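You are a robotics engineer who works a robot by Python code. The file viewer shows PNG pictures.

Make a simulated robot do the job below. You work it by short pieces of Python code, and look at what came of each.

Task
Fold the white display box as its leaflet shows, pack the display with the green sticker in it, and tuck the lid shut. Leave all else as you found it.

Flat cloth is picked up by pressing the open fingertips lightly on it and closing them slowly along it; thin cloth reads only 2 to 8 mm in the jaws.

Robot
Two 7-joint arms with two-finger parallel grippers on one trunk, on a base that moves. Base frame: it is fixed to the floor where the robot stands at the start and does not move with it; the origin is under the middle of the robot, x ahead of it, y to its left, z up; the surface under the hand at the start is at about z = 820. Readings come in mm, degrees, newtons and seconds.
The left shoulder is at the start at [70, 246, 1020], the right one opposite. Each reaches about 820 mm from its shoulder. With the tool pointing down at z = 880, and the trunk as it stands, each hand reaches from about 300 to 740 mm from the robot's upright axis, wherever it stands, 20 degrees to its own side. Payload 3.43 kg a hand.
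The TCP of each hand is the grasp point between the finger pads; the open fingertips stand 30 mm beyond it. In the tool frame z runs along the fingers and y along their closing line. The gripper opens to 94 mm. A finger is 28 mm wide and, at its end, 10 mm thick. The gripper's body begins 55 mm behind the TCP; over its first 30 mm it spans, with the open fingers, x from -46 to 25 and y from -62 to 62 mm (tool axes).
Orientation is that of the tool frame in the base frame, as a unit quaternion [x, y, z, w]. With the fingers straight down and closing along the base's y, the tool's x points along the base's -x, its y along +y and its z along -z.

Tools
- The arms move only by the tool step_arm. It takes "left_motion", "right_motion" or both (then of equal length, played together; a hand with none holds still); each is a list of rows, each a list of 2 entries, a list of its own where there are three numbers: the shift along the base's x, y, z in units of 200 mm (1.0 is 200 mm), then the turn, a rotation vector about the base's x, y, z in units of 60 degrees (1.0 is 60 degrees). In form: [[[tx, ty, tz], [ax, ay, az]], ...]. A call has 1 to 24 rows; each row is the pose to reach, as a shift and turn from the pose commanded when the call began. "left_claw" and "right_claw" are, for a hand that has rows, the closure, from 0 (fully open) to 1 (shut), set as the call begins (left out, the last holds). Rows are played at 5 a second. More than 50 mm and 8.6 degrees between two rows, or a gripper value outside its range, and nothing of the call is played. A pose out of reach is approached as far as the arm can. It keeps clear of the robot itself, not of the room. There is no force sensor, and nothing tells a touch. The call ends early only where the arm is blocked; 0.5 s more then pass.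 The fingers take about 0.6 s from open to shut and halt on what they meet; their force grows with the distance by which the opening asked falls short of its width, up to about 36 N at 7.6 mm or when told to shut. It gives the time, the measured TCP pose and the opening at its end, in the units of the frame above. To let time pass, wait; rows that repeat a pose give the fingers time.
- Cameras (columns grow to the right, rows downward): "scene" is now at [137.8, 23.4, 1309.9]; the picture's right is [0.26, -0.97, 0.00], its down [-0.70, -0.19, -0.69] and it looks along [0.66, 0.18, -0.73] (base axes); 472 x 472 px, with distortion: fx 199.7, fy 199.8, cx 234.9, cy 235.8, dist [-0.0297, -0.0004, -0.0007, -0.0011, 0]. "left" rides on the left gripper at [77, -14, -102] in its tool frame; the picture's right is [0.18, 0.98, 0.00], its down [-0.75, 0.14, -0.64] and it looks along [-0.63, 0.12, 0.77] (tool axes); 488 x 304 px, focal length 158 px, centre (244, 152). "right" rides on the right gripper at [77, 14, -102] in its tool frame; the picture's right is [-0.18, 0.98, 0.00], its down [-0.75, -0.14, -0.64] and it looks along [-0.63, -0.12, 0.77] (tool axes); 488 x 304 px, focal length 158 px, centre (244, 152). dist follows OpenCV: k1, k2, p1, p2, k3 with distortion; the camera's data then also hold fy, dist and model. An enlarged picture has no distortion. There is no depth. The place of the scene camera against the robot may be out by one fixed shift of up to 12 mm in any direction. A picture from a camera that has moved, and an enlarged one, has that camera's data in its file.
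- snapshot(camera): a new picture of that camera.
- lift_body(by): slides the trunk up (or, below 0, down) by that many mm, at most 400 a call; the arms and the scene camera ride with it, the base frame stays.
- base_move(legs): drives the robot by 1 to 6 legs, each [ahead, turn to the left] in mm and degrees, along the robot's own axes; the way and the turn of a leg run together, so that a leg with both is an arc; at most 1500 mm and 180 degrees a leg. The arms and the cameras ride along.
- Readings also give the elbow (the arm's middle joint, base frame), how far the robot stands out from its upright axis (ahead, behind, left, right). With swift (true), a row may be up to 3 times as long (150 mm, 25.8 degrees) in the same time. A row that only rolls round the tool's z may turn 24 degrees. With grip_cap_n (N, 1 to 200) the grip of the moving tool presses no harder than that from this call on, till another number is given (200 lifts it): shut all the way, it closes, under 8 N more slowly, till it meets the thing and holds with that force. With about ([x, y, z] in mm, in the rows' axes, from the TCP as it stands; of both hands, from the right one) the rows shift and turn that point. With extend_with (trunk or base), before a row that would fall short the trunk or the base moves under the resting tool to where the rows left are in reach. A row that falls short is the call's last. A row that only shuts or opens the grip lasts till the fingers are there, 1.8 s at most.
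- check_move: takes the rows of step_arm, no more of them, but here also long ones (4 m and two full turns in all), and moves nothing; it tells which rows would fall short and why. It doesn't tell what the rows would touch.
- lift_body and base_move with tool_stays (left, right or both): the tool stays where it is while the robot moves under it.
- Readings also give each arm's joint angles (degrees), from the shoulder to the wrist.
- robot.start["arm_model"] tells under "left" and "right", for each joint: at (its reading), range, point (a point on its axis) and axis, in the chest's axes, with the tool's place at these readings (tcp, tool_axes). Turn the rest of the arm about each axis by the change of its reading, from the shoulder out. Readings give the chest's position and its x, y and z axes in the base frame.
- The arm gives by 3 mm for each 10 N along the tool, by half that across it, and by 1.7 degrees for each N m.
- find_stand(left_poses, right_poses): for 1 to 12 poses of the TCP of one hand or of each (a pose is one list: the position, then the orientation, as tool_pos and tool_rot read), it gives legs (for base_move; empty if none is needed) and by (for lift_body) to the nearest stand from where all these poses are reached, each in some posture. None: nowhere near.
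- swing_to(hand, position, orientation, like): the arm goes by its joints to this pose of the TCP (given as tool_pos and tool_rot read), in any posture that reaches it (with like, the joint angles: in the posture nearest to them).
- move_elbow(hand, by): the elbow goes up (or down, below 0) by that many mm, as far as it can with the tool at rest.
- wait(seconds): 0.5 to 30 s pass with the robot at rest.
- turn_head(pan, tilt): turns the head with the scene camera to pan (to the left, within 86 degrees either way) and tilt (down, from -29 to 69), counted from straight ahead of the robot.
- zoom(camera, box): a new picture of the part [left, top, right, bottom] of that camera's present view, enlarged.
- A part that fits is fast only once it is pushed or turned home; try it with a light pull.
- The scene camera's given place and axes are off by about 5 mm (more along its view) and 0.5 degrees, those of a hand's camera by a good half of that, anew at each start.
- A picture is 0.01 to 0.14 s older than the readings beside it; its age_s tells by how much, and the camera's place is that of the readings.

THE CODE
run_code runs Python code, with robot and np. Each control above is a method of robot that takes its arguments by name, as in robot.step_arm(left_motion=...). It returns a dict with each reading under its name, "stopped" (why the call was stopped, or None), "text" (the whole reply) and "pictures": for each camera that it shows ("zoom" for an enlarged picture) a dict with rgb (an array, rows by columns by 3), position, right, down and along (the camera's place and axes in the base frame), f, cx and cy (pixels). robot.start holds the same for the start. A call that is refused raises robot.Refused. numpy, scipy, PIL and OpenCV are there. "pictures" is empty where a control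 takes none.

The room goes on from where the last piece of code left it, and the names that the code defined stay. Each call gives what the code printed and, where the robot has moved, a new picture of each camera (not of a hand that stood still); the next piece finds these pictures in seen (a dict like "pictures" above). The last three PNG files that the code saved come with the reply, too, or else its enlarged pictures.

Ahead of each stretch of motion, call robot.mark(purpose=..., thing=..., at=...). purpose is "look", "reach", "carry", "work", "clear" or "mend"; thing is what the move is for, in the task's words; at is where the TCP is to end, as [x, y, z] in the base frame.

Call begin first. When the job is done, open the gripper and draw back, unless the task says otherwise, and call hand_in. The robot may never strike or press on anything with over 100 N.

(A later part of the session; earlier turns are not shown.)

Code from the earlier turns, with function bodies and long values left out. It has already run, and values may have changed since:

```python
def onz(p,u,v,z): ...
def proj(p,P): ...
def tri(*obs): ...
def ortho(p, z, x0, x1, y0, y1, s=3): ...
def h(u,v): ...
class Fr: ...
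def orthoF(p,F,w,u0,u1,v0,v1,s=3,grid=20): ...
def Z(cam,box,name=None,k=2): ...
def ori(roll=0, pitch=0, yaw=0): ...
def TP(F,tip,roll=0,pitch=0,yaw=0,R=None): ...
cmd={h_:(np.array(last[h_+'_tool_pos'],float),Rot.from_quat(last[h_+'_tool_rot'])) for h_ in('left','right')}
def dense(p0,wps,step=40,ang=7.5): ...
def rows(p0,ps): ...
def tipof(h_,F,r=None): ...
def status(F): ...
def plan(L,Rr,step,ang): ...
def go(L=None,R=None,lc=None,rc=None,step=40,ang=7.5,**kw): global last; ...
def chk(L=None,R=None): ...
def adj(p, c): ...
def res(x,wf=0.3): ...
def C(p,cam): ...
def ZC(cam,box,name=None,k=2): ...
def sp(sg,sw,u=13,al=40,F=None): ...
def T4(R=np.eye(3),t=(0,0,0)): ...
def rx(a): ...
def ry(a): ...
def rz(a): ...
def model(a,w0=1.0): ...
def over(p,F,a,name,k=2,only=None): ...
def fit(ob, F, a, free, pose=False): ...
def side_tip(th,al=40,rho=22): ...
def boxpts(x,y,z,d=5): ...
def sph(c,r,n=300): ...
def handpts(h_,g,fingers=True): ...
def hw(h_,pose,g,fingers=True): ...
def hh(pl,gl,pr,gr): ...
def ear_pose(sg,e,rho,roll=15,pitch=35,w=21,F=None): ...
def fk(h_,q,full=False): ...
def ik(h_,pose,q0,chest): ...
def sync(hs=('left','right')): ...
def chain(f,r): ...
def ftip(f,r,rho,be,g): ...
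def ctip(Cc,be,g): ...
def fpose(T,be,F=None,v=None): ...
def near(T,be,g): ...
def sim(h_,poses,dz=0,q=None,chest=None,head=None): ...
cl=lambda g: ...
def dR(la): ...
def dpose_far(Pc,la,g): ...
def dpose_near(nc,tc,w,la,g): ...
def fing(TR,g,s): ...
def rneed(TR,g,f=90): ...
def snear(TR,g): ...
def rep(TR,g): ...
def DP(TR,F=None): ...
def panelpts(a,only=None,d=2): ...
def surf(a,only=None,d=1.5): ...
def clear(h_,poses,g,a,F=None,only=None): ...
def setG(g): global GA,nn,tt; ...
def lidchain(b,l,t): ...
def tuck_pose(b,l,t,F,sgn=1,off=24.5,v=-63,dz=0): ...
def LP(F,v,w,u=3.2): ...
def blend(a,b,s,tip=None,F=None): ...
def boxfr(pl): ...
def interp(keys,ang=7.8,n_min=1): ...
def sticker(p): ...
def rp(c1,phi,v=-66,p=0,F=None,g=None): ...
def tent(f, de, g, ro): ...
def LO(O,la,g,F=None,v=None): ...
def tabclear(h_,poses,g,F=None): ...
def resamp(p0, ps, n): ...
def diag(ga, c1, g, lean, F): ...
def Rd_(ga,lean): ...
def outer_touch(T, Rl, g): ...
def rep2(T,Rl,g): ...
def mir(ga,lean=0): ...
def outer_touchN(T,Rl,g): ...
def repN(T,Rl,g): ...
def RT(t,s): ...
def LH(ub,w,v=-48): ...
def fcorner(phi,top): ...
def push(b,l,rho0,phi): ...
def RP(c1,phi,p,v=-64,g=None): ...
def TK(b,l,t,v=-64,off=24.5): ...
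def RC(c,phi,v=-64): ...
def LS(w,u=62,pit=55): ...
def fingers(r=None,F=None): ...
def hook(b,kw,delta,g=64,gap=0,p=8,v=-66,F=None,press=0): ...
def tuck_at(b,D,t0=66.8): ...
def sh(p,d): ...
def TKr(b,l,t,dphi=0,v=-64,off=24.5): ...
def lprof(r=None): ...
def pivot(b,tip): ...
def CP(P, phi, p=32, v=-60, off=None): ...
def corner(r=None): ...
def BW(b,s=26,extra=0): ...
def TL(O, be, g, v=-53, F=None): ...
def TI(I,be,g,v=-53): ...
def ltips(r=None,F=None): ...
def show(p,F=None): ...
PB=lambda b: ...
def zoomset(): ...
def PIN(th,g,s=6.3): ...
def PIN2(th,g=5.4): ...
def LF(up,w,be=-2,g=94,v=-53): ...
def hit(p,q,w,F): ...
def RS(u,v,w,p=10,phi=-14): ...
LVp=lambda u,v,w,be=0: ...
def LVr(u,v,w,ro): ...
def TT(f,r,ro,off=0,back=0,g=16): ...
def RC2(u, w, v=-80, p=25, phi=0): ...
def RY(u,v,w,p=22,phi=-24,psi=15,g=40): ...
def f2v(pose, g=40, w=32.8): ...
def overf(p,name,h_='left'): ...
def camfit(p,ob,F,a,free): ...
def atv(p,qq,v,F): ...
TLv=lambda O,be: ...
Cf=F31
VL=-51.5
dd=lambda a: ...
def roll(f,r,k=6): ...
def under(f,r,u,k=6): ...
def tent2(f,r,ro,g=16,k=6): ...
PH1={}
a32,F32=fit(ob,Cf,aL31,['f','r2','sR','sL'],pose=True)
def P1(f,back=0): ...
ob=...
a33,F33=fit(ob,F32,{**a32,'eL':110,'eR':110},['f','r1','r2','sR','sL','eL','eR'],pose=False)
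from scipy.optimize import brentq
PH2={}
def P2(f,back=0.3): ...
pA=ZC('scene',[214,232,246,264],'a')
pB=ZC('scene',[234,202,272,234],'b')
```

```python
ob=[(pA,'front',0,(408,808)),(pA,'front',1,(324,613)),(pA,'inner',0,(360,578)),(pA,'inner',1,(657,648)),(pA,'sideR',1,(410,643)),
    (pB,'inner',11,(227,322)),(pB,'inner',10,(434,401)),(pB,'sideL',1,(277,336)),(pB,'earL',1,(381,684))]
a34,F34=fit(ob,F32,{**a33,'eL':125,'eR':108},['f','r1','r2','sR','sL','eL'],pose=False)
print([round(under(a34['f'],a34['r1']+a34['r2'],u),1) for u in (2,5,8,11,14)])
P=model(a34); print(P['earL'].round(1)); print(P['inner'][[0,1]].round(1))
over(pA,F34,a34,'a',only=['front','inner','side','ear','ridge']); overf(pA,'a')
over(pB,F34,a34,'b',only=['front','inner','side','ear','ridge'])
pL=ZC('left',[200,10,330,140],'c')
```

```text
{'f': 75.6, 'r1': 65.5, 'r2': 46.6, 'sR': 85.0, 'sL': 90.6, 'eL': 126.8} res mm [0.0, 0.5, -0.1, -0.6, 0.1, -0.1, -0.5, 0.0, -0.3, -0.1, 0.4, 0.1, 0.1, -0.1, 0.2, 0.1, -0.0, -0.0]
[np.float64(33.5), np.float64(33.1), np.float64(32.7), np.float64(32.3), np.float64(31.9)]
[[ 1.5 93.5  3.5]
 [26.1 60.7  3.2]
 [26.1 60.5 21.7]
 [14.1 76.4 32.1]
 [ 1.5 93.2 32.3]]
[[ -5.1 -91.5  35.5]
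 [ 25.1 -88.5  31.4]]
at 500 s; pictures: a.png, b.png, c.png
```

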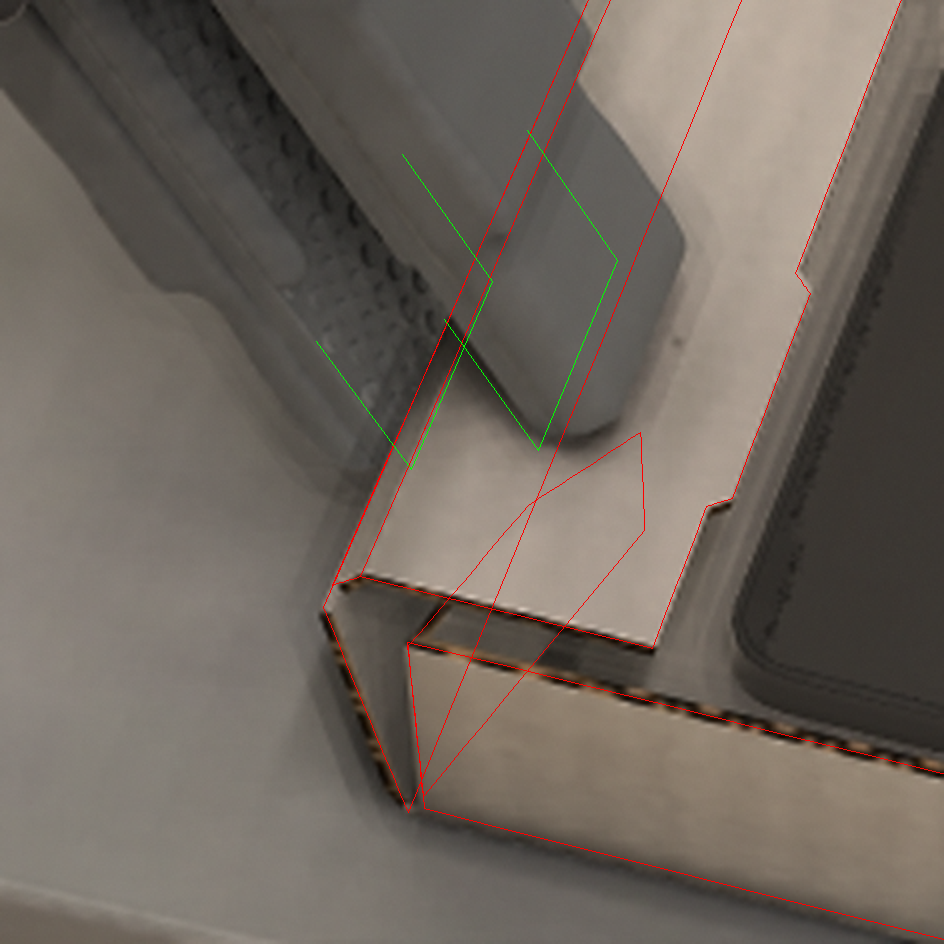

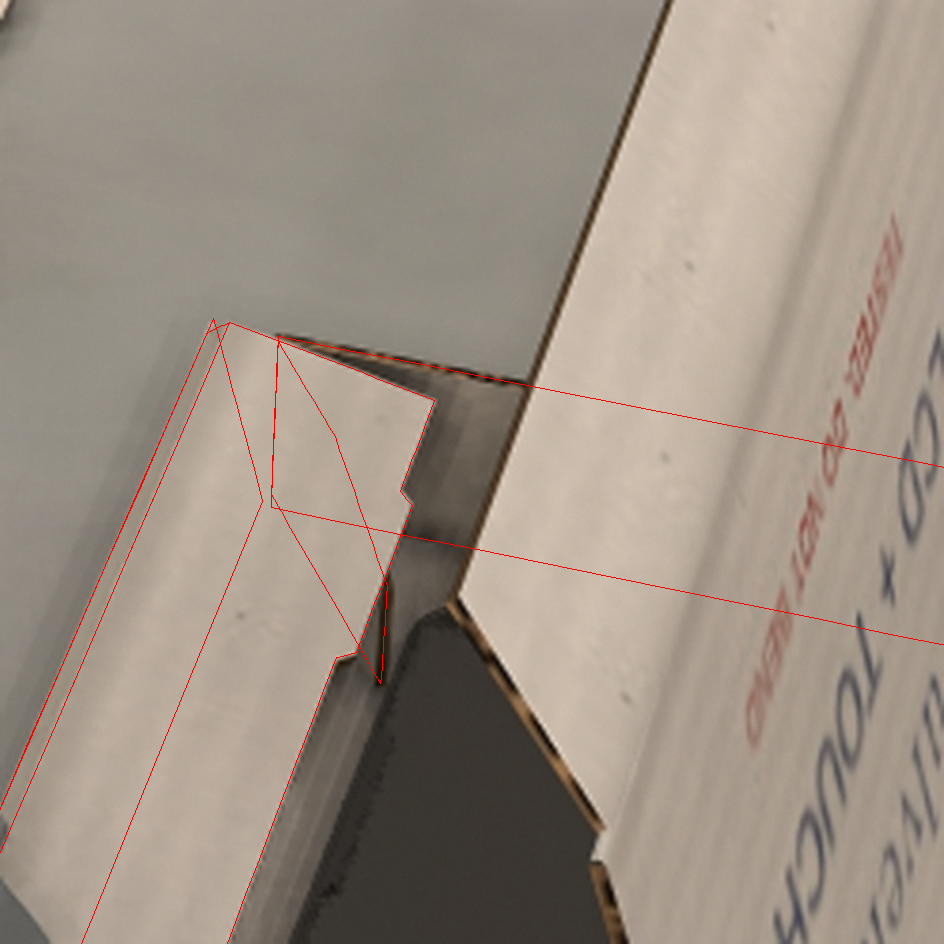

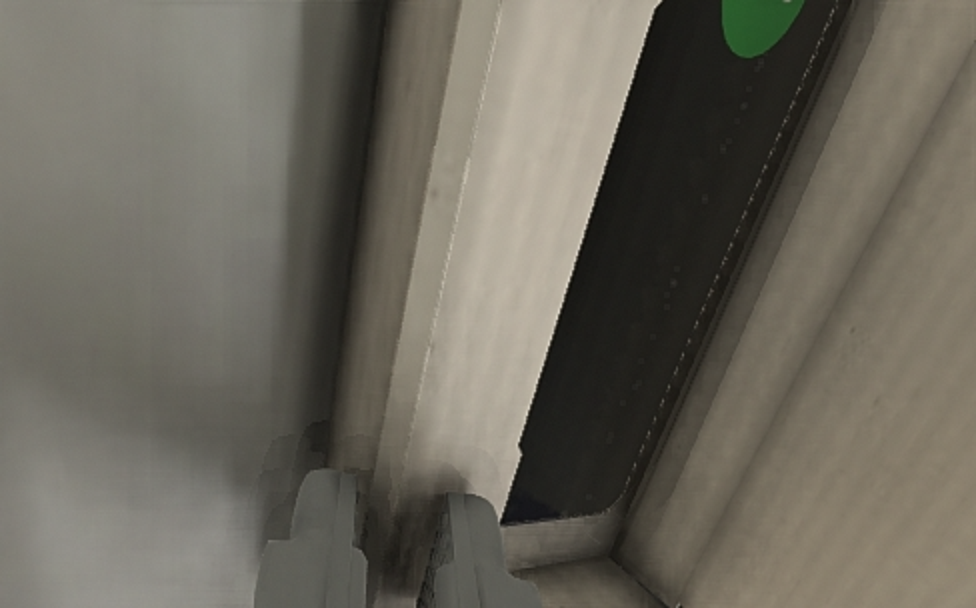

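```python
O,be,r=PH2[78]; b=np.radians(be); O78=O+0.3*np.array([-np.sin(b),np.cos(b)])
tgt=TLv(O78,be+4.6)
robot.mark(purpose='mend',thing='corner flaps under the front wall',at=tgt[0].round(0).tolist())
go(L=[tgt],step=4,ang=2)
status(Cf); print(ltips())
pA=ZC('scene',[214,232,246,264],'a')
pB=ZC('scene',[234,202,272,234],'b')
```

```text
left tip [ -1.6 -53.8  29.5] err [-2.  -2.3 -1. ] [ 0.   0.3 -0.1] w 16.2 q [80.3, 55.5, 103.9, 99.1, -41.6, -88.5, -116.1]
right tip [124.5 -74.1  19.1] err [-0.7 -3.   1.1] [-0.2  0.2  0. ] w 0.0 q [106.0, 1.7, 55.3, 119.7, -24.9, 130.6, -79.5]
t 501.3 chest [18.1, 10.2, 1020.4] stopped None
[array([ -8.3, -53.8,  24.9]), array([  5.1, -53.8,  34.2])]
at 501 s; pictures: scene, left, a.png, b.png
```

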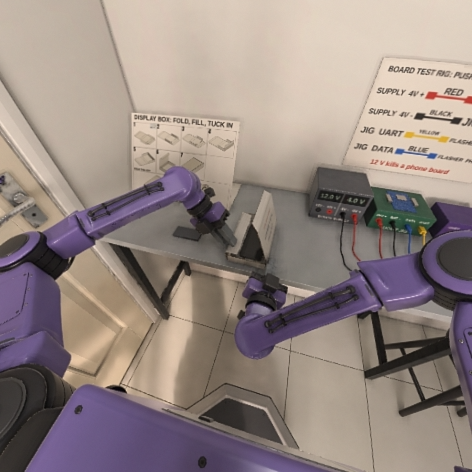

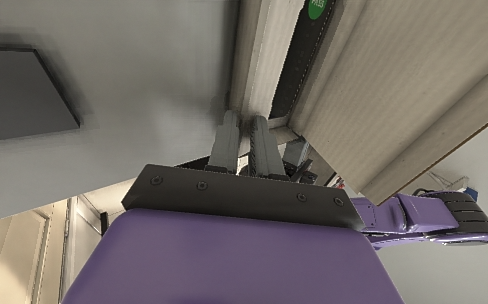

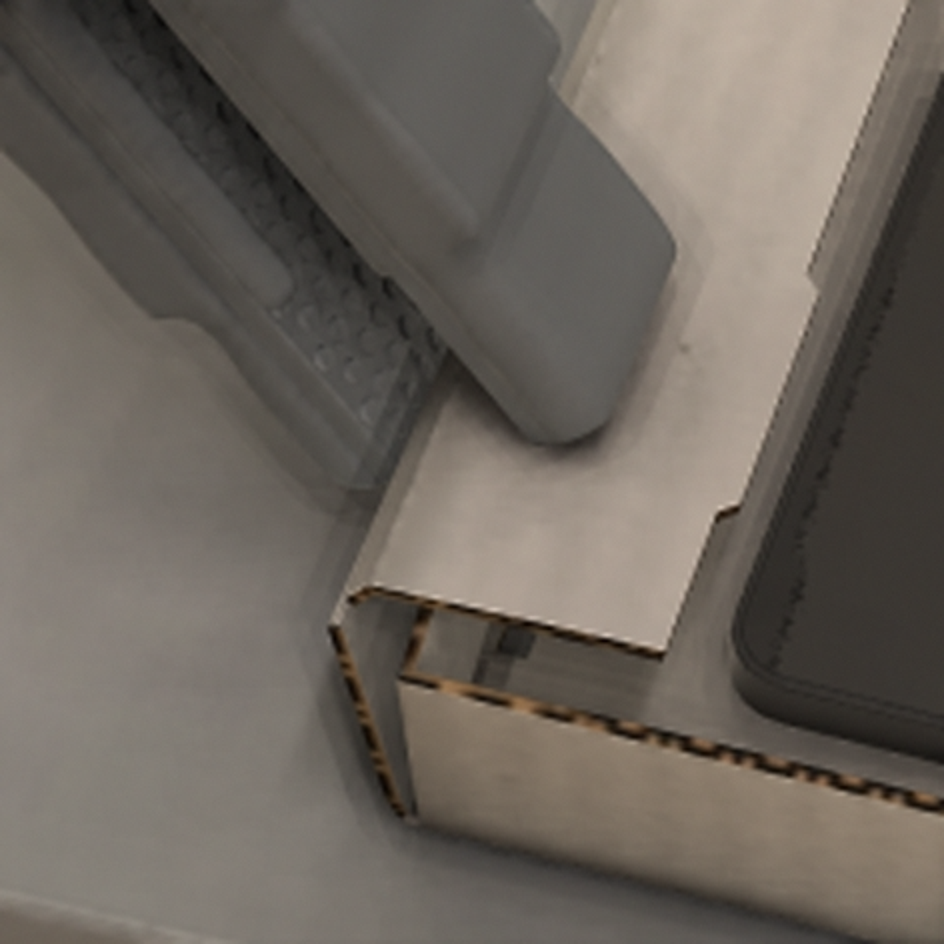

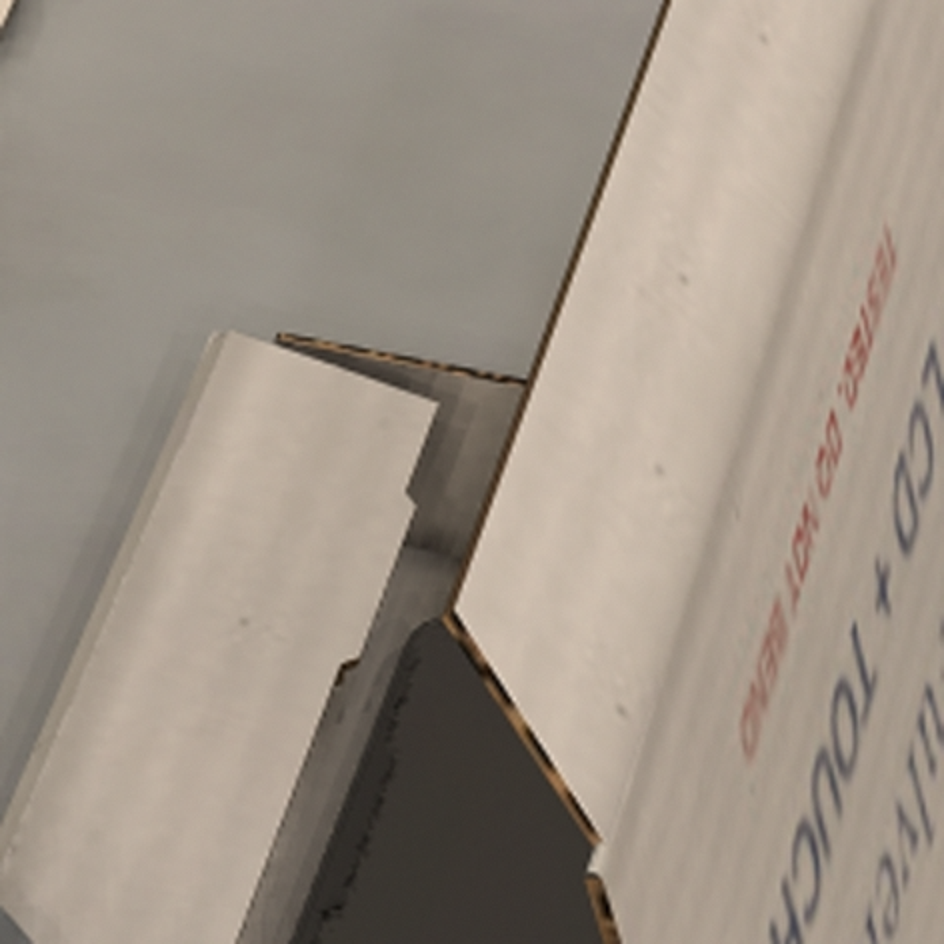

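```python
ob=[(pA,'front',0,(408,822)),(pA,'front',1,(332,627)),(pA,'inner',0,(368,591)),(pA,'inner',1,(664,656)),(pA,'sideR',1,(401,677)),
    (pB,'inner',11,(230,331)),(pB,'inner',10,(439,404)),(pB,'sideL',1,(278,336)),(pB,'earL',1,(341,684))]
a35,F35=fit(ob,F32,{**a34,'eL':115,'eR':95},['f','r1','r2','sR','sL','eL'],pose=True)
print([round(under(a35['f'],a35['r1']+a35['r2'],u),1) for u in (2,5,8,11,14)])
P=model(a35); print(P['earL'].round(1)); print(P['earR'].round(1)); print(P['inner'][[0,1]].round(1))
over(pA,F35,a35,'a',only=['front','inner','side','ear','ridge']); overf(pA,'a')
pD=ZC('scene',[242,220,256,234],'b')
pL=ZC('left',[230,0,330,70],'c')
```

```text
{'f': 77.6, 'r1': 59.8, 'r2': 48.3, 'sR': 80.6, 'sL': 85.6, 'eL': 119.3, 'du': -0.2, 'dv': -0.4, 'dth': 0.2} res mm [0.0, 0.5, 0.2, -0.4, 0.1, -0.0, -0.2, -0.1, -0.1, -0.0, 0.1, 0.2, -0.2, 0.0, -0.0, -0.1, 0.0, 0.0]
[np.float64(34.2), np.float64(33.9), np.float64(33.6), np.float64(33.3), np.float64(33.0)]
[[ 1.5 93.7  3.5]
 [21.6 58.   6.2]
 [21.6 59.5 24.7]
 [11.8 77.6 33.6]
 [ 1.5 95.9 32.2]]
[[  1.5 -93.9   3.5]
 [  5.1 -53.6  10.2]
 [  5.1 -56.6  28.4]
 [  3.3 -78.   35.3]
 [  1.5 -98.6  31.9]]
[[ -4.1 -91.5  35.9]
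 [ 26.2 -88.5  32.9]]
at 501 s; pictures: a.png, b.png, c.png
```

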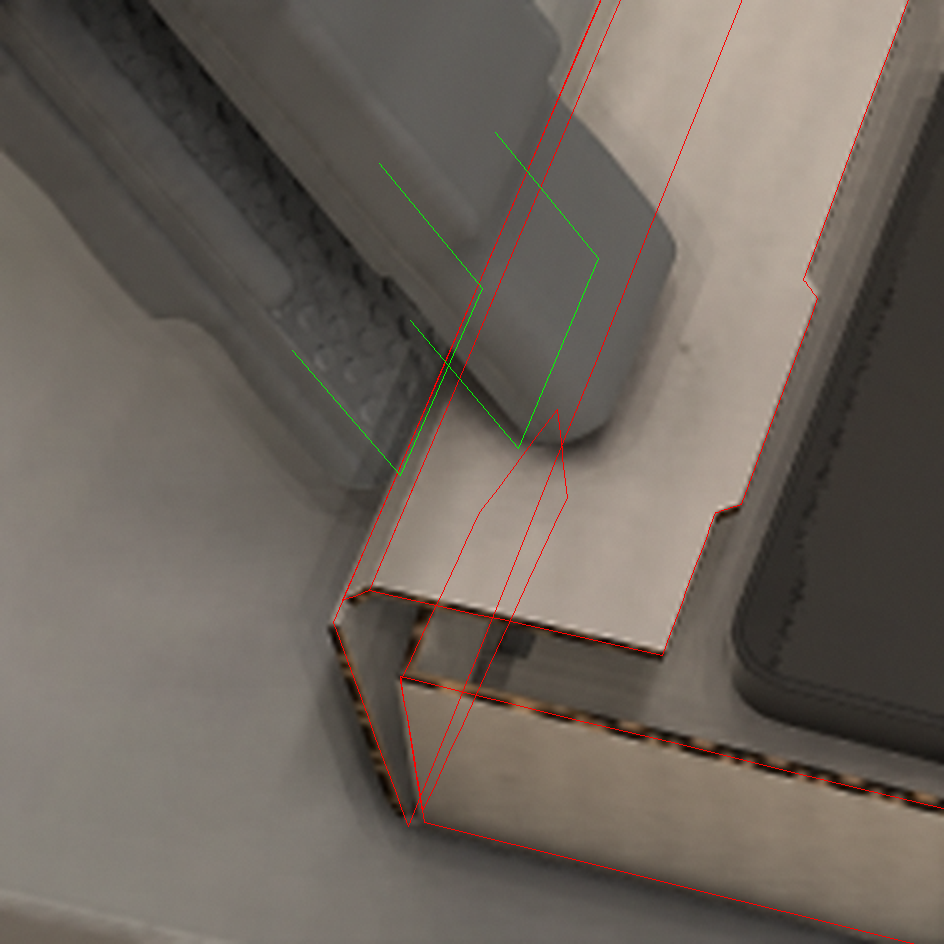

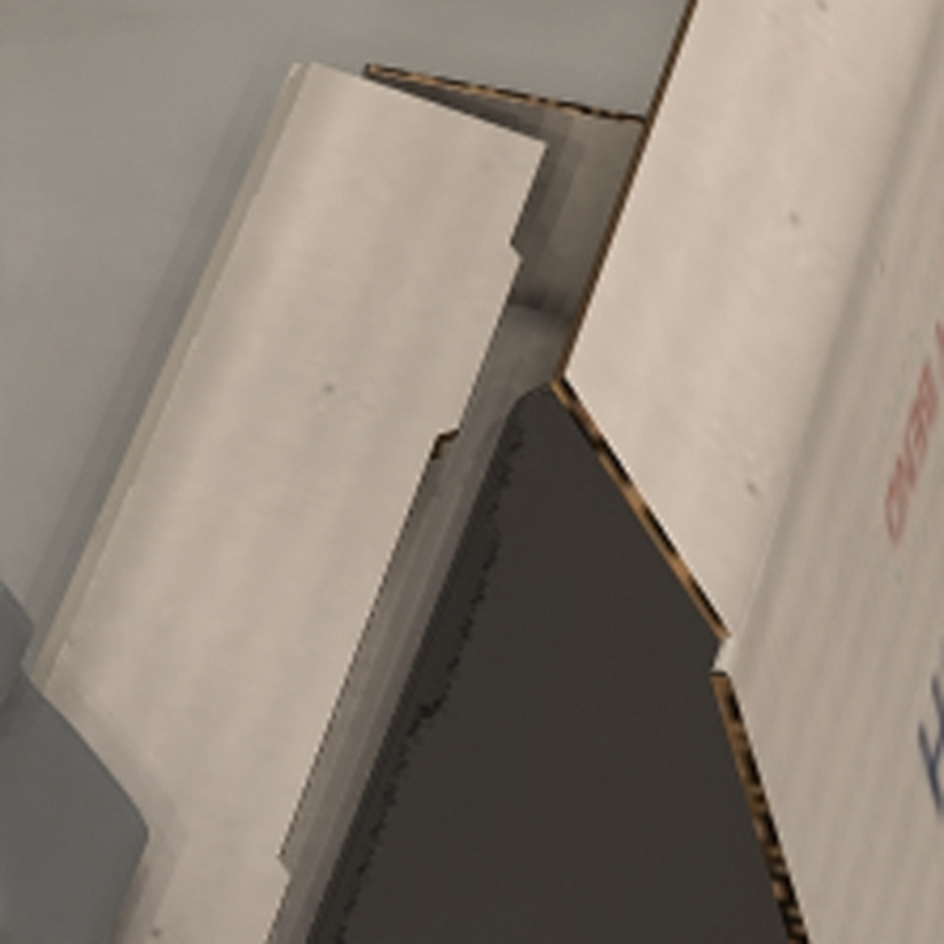

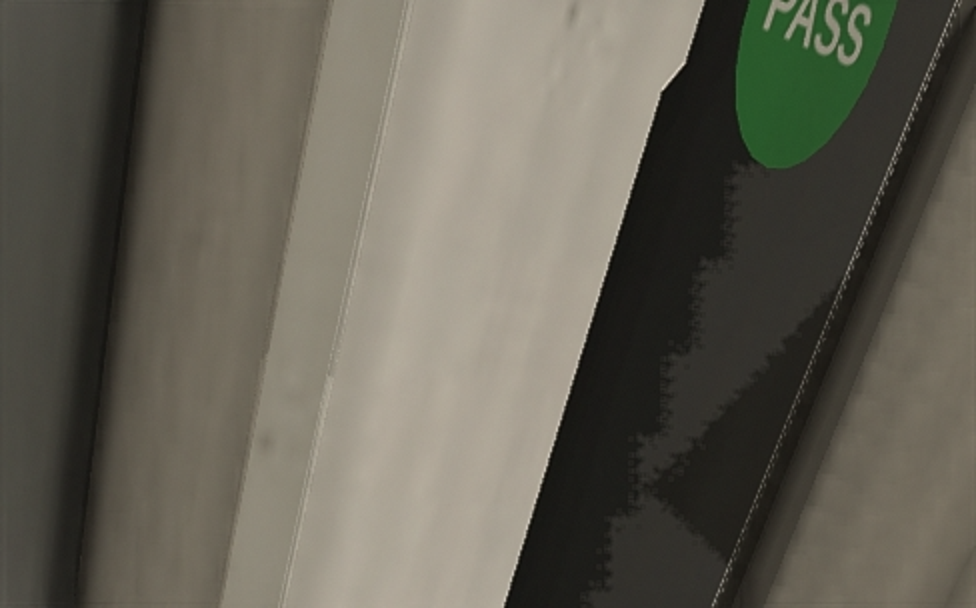

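```python
PH3={}
for f,(uu,ww) in {77.6:(12,33.2),83:(12,33.5),87:(12,33.6),90:(12,33.6)}.items():
    r=brentq(lambda r:under(f,r,uu)-ww,180-f-20,180-f+50)
    O,be,rho,I=tent2(f,r,26.5,16.2)
    PH3[f]=(O+np.array([-0.2,1.1]),be); p1,p2,d=roll(f,r)
    print(f,'r',round(r,1),'de',round(f+r-180,1),'p2',p2.round(1),'O',PH3[f][0].round(1),'I',I.round(1),'be',round(be,1),'rho',round(rho,1))
print(O78,PH2[78][1]+4.6)
robot.mark(purpose='work',thing='front wall of the display box',at=TLv(*PH3[90])[0].round(0).tolist())
go(L=[TLv(*PH3[f]) for f in (83,87,90)],step=3,ang=3)
status(Cf); print(ltips())
pA=ZC('scene',[214,232,246,264],'a')
pB=ZC('scene',[234,202,272,234],'b')
```

```text
77.6 r 108.0 de 5.6 p2 [-4.1 35.5] O [-6.6 27.4] I [ 7.1 35.2] be 33.2 rho 11.3
83 r 104.1 de 7.1 p2 [-0.9 35.9] O [-4.2 27.9] I [ 9.8 35.3] be 31.5 rho 10.7
87 r 101.5 de 8.5 p2 [ 1.5 35.9] O [-2.3 28.1] I [11.9 35.1] be 30.0 rho 10.4
90 r 99.7 de 9.7 p2 [ 3.3 35.8] O [-1.  28.2] I [13.5 34.9] be 28.7 rho 10.2
[-6.49915381 27.11273668] 35.0259826350099
left tip [  4.9 -53.5  30.5] err [-1.5 -2.1 -0.4] [0.2 0.3 0. ] w 16.0 q [84.3, 52.5, 101.0, 99.3, -44.6, -92.1, -109.8]
right tip [124.5 -74.2  19. ] err [-0.7 -3.1  1. ] [-0.3  0.2 -0.1] w 0.0 q [106.0, 1.7, 55.2, 119.7, -24.9, 130.7, -79.5]
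t 502.5 chest [18.0, 10.1, 1020.4] stopped None
[array([ -2.1, -53.5,  26.7]), array([ 12. , -53.5,  34.3])]
at 503 s; pictures: scene, left, a.png, b.png
```

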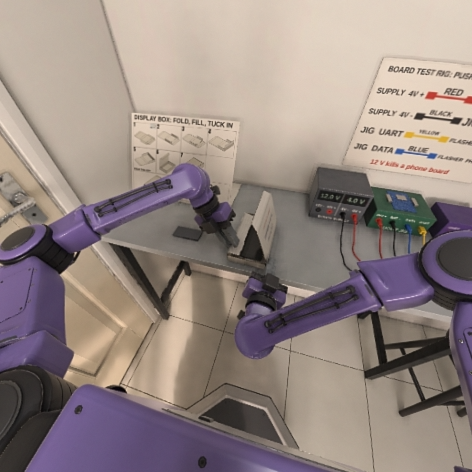

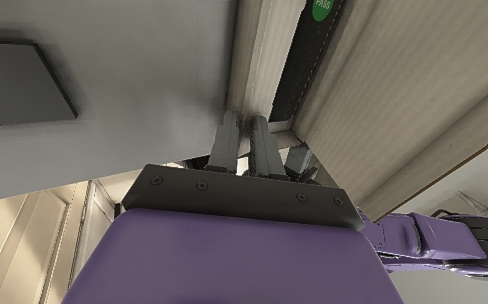

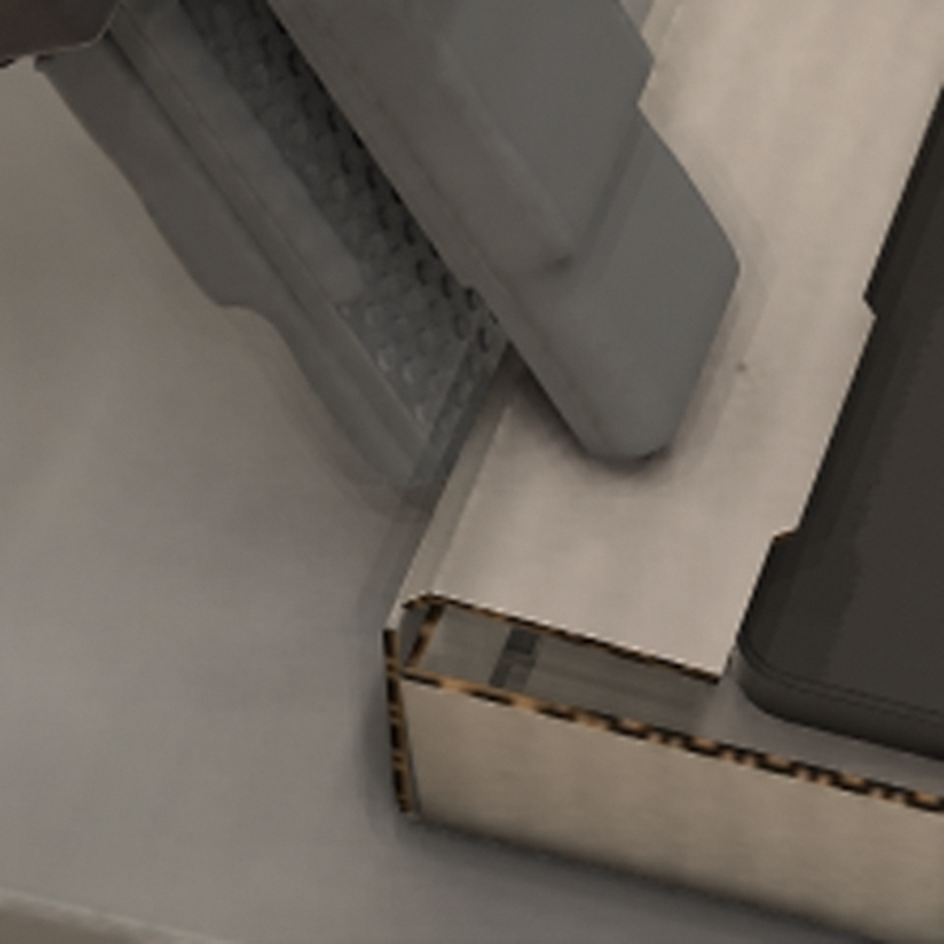

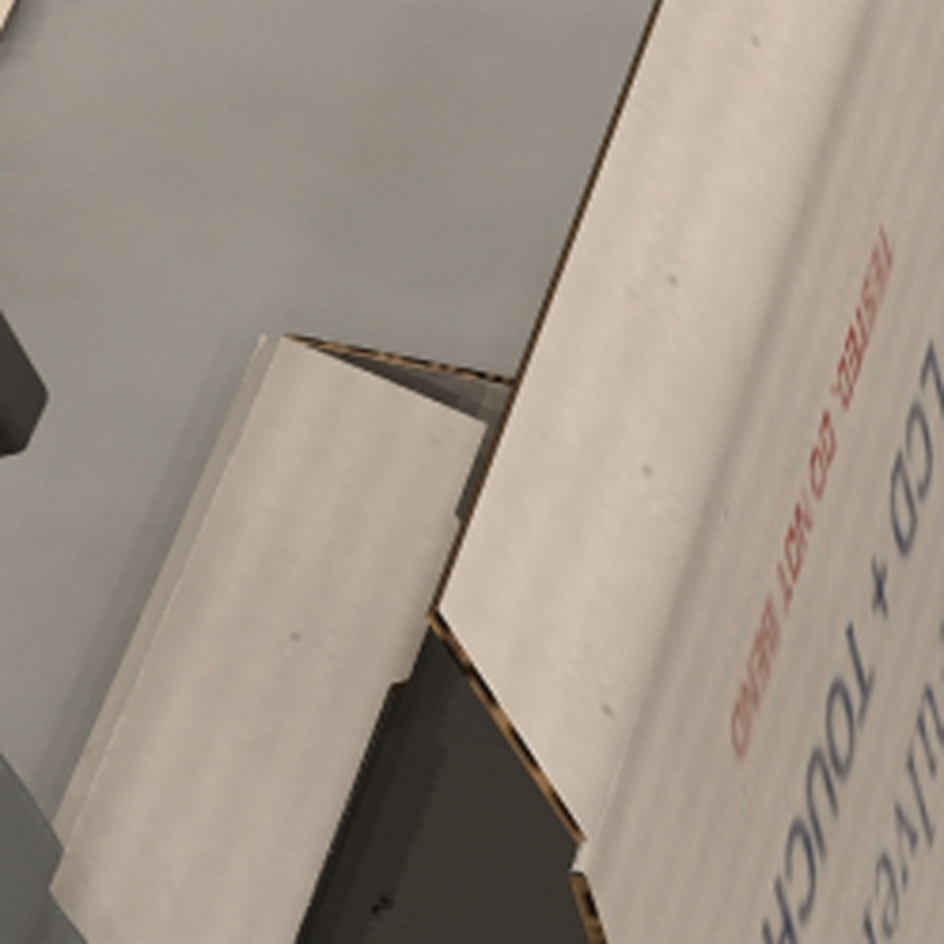

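```python
pC=ZC('scene',[205,180,335,310],'c')
ob=[(pA,'front',0,(408,822)),(pA,'front',1,(389,630)),(pA,'inner',0,(430,598)),(pA,'inner',1,(719,682)),(pA,'sideR',1,(401,676)),
    (pB,'inner',11,(282,335)),(pB,'inner',10,(487,423)),(pB,'sideL',1,(279,336)),(pB,'tuck',1,(434,615)),(pB,'tuck',0,(578,876))]
a36,F36=fit(ob,F35,{**a35},['f','r1','r2','sR','sL','l','t'],pose=False)
print([round(under(a36['f'],a36['r1']+a36['r2'],u),1) for u in (2,5,8,11,14)])
P=model(a36); print(P['inner'][[0,1]].round(1)); print(P['tuck'].round(1))
over(pC,F36,a36,'c')
pR=ZC('right',[400,10,488,100],'b')
pR2=ZC('right',[225,85,305,165],'a')
cand=[TL(np.array([-0.9,27.5]),be,16.2,VL) for be in (20,10,0)]+[TI([15.4,11.7],0,16,VL),TI([12.6,10.2],-7,16,VL),TI([9,8.8],-14.7,16,VL),TI([5.9,8],-22,16,VL)]
print(clear('left',cand,16,a36,F36,only=['lid','tuck']))
print([hh(p,16,cmd['right'],0) for p in cand])
```

```text
{'f': 89.2, 'r1': 51.2, 'r2': 50.0, 'sR': 80.6, 'sL': 85.5, 'l': 26.4, 't': 27.7} res mm [0.0, 0.4, 0.6, 0.2, 0.2, 0.3, 0.3, -0.2, -0.1, -0.0, -0.5, 0.4, -0.7, 0.0, -0.2, -0.1, -0.5, -0.9, 0.3, -2.7]
[np.float64(35.2), np.float64(34.7), np.float64(34.1), np.float64(33.6), np.float64(33.0)]
[[  2.6 -91.5  36.5]
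 [ 32.6 -88.5  31.1]]
[[ 77.  -86.  132.9]
 [ 57.9 -74.5 149.8]
 [ 57.9  74.5 149.8]
 [ 77.   86.  132.9]]
[36.0, 18.0, 1.0, 5.0, 0.0, 0.0, 0.0]
[np.float64(92.0), np.float64(90.0), np.float64(84.0), np.float64(76.0), np.float64(69.0), np.float64(58.0), np.float64(48.0)]
at 503 s; pictures: c.png, b.png, a.png
```

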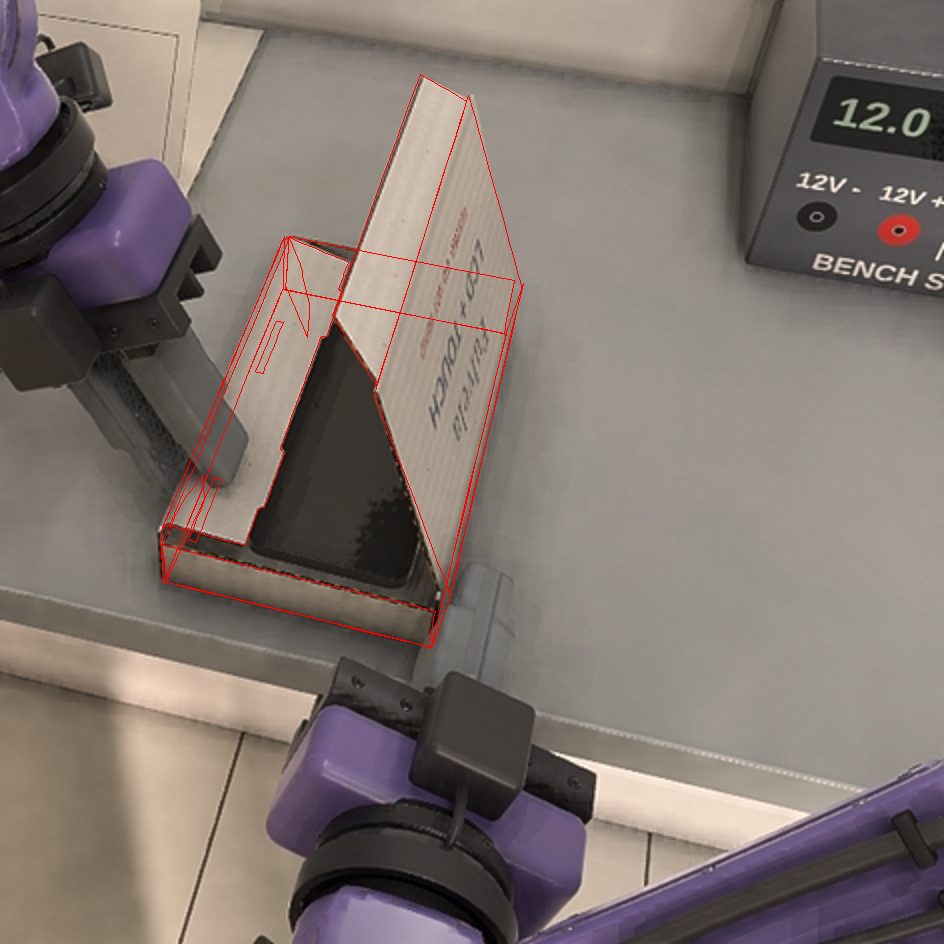

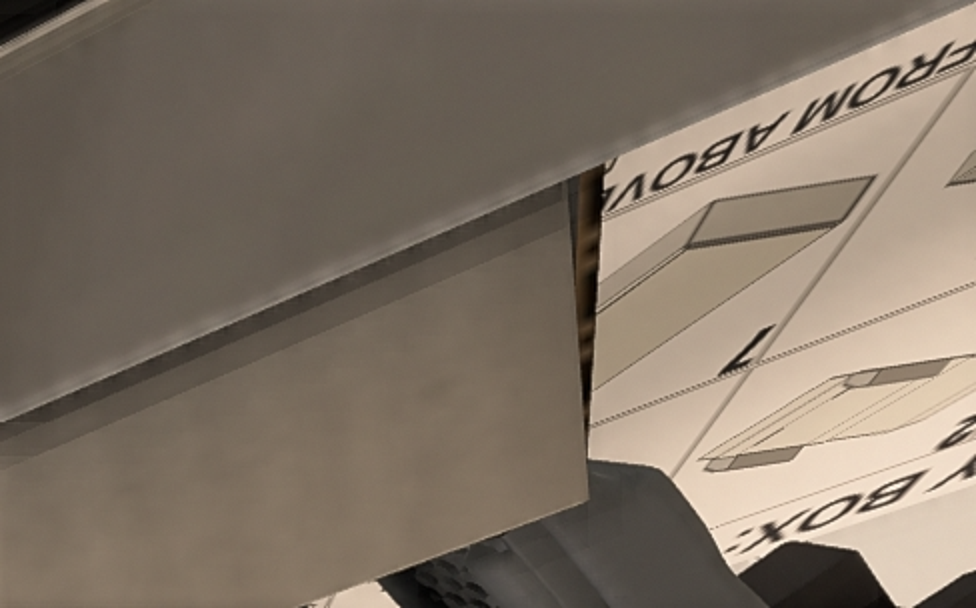

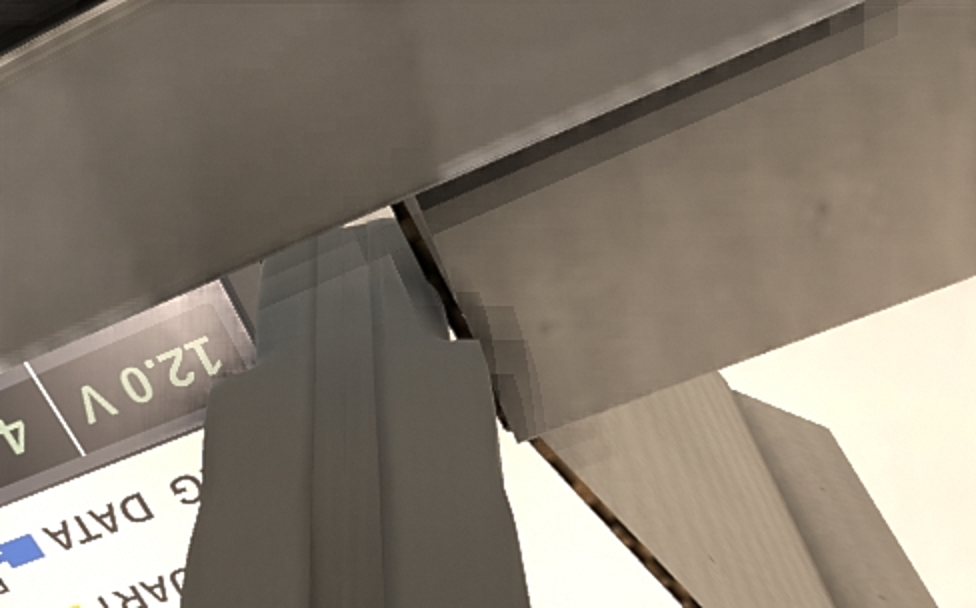

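```python
Cf=F35
O90=np.array([-1.3,28.0])
tgt=TLv(O90,13)
robot.mark(purpose='work',thing='inner wall of the display box',at=tgt[0].round(0).tolist())
go(L=[tgt],step=3,ang=3)
status(Cf); print(ltips())
pA=ZC('scene',[214,232,246,264],'a')
pB=ZC('scene',[234,202,272,234],'b')
```

```text
left tip [  6.3 -53.9  31.4] err [-0.8 -2.5  2.6] [ 0.2 -0.1 -0.4] w 15.9 q [92.9, 45.3, 93.7, 98.3, -47.0, -102.7, -97.2]
right tip [123.8 -74.8  19.1] err [-0.5 -3.1  1. ] [-0.1  0.2  0. ] w 0.0 q [106.0, 1.7, 55.3, 119.6, -24.9, 130.6, -79.5]
t 504.1 chest [17.8, 9.7, 1020.4] stopped None
[array([ -1.5, -53.9,  29.6]), array([ 14. , -54. ,  33.2])]
at 504 s; pictures: scene, left, a.png, b.png
```

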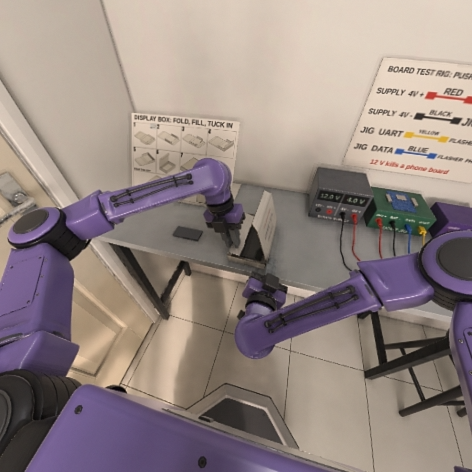

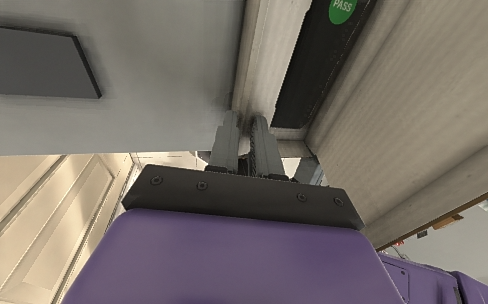

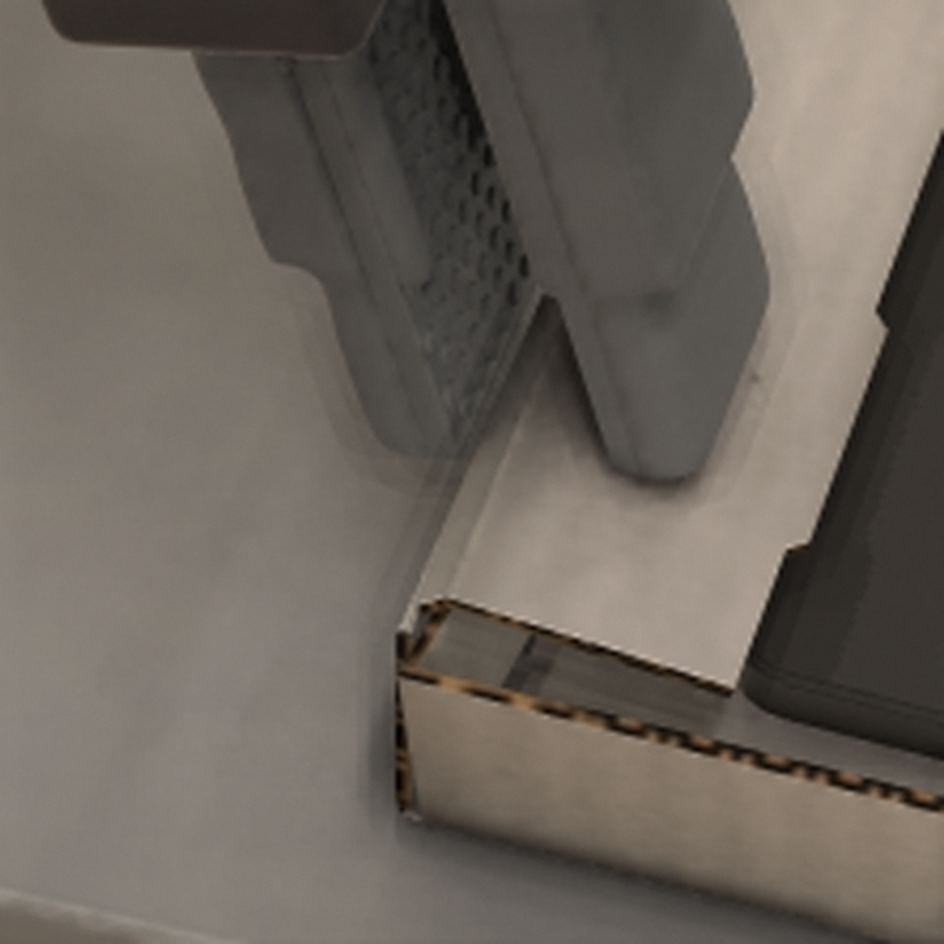

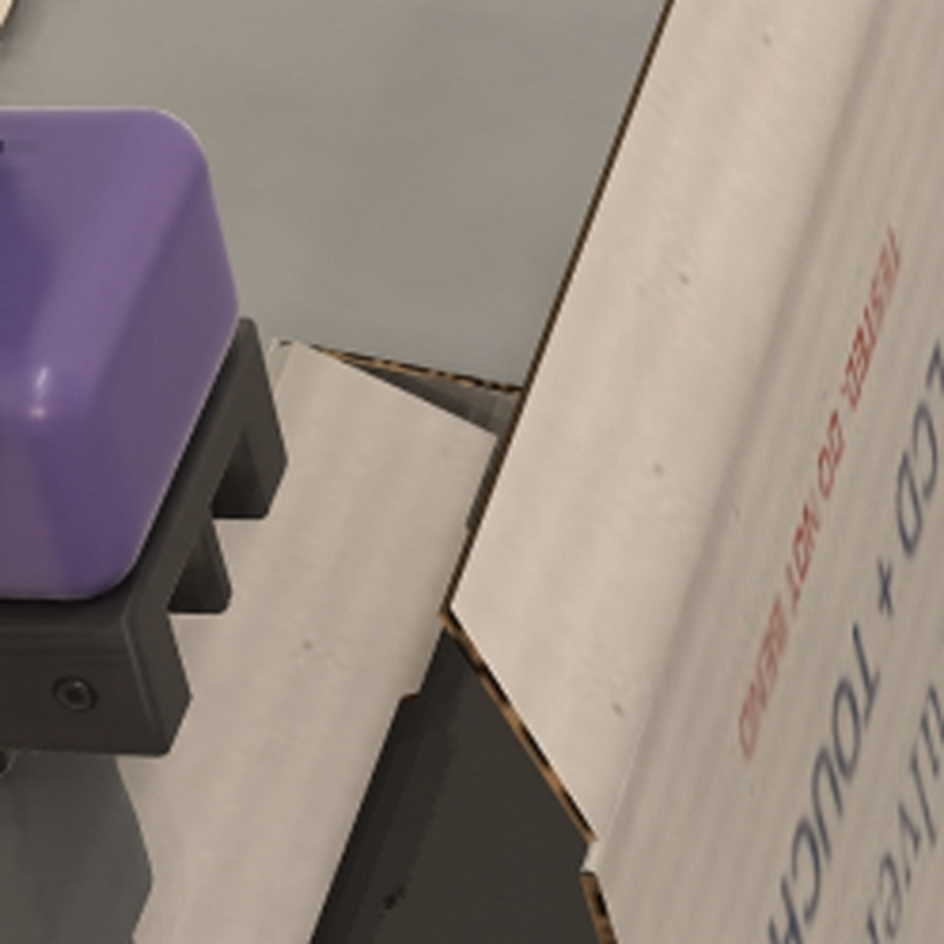

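```python
ob=[(pA,'front',0,(408,822)),(pA,'front',1,(401,633)),(pA,'inner',0,(446,603)),(pA,'inner',1,(730,695)),(pA,'sideR',1,(401,673)),
    (pB,'inner',11,(295,342)),(pB,'inner',10,(496,435)),(pB,'sideL',1,(277,343))]
a37,F37=fit(ob,F35,{**a36},['f','r1','r2','sR','sL'],pose=False)
P=model(a37); p2=P['inner'][0][[0,2]]; d=P['inner'][1][[0,2]]-p2
print(p2,[round(p2[1]+(u-p2[0])*d[1]/d[0]-0.77,1) for u in (5,8,11,14)])
for e in (95,100,105,110):
    Q=model({**a37,'eR':e})['earR']; q=Q[4]+(Q[3]-Q[4])*0.35
    print(e,(proj(pA,F37.w(np.array([Q[4],q,Q[1],Q[0]])))*2+.5).round(0).tolist(),Q[3].round(1))
over(pA,F37,{**a37,'eR':103},'a',only=['front','inner','side','ear','ridge']); overf(pA,'a')
pR=ZC('right',[400,10,488,100],'b')
pL=ZC('left',[200,90,300,190],'c')
```

```text
{'f': 91.9, 'r1': 57.0, 'r2': 44.1, 'sR': 81.1, 'sL': 88.1} res mm [-0.2, 0.3, 0.6, 0.2, 0.2, 0.4, 0.6, -0.2, -0.2, -0.1, -0.8, 0.2, -0.7, 0.0, -0.5, -0.2]
[ 4.50085519 36.05199644] [np.float64(35.2), np.float64(34.5), np.float64(33.8), np.float64(33.1)]
95 [[400.0, 677.0], [428.0, 618.0], [566.0, 497.0], [421.0, 809.0]] [  3.3 -77.7  35.2]
100 [[400.0, 677.0], [433.0, 620.0], [595.0, 508.0], [421.0, 809.0]] [  5.1 -77.9  35.1]
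105 [[400.0, 677.0], [439.0, 622.0], [624.0, 521.0], [421.0, 809.0]] [  6.9 -78.3  35.1]
110 [[400.0, 677.0], [444.0, 625.0], [651.0, 536.0], [421.0, 809.0]] [  8.7 -78.9  35. ]
at 504 s; pictures: a.png, b.png, c.png
```

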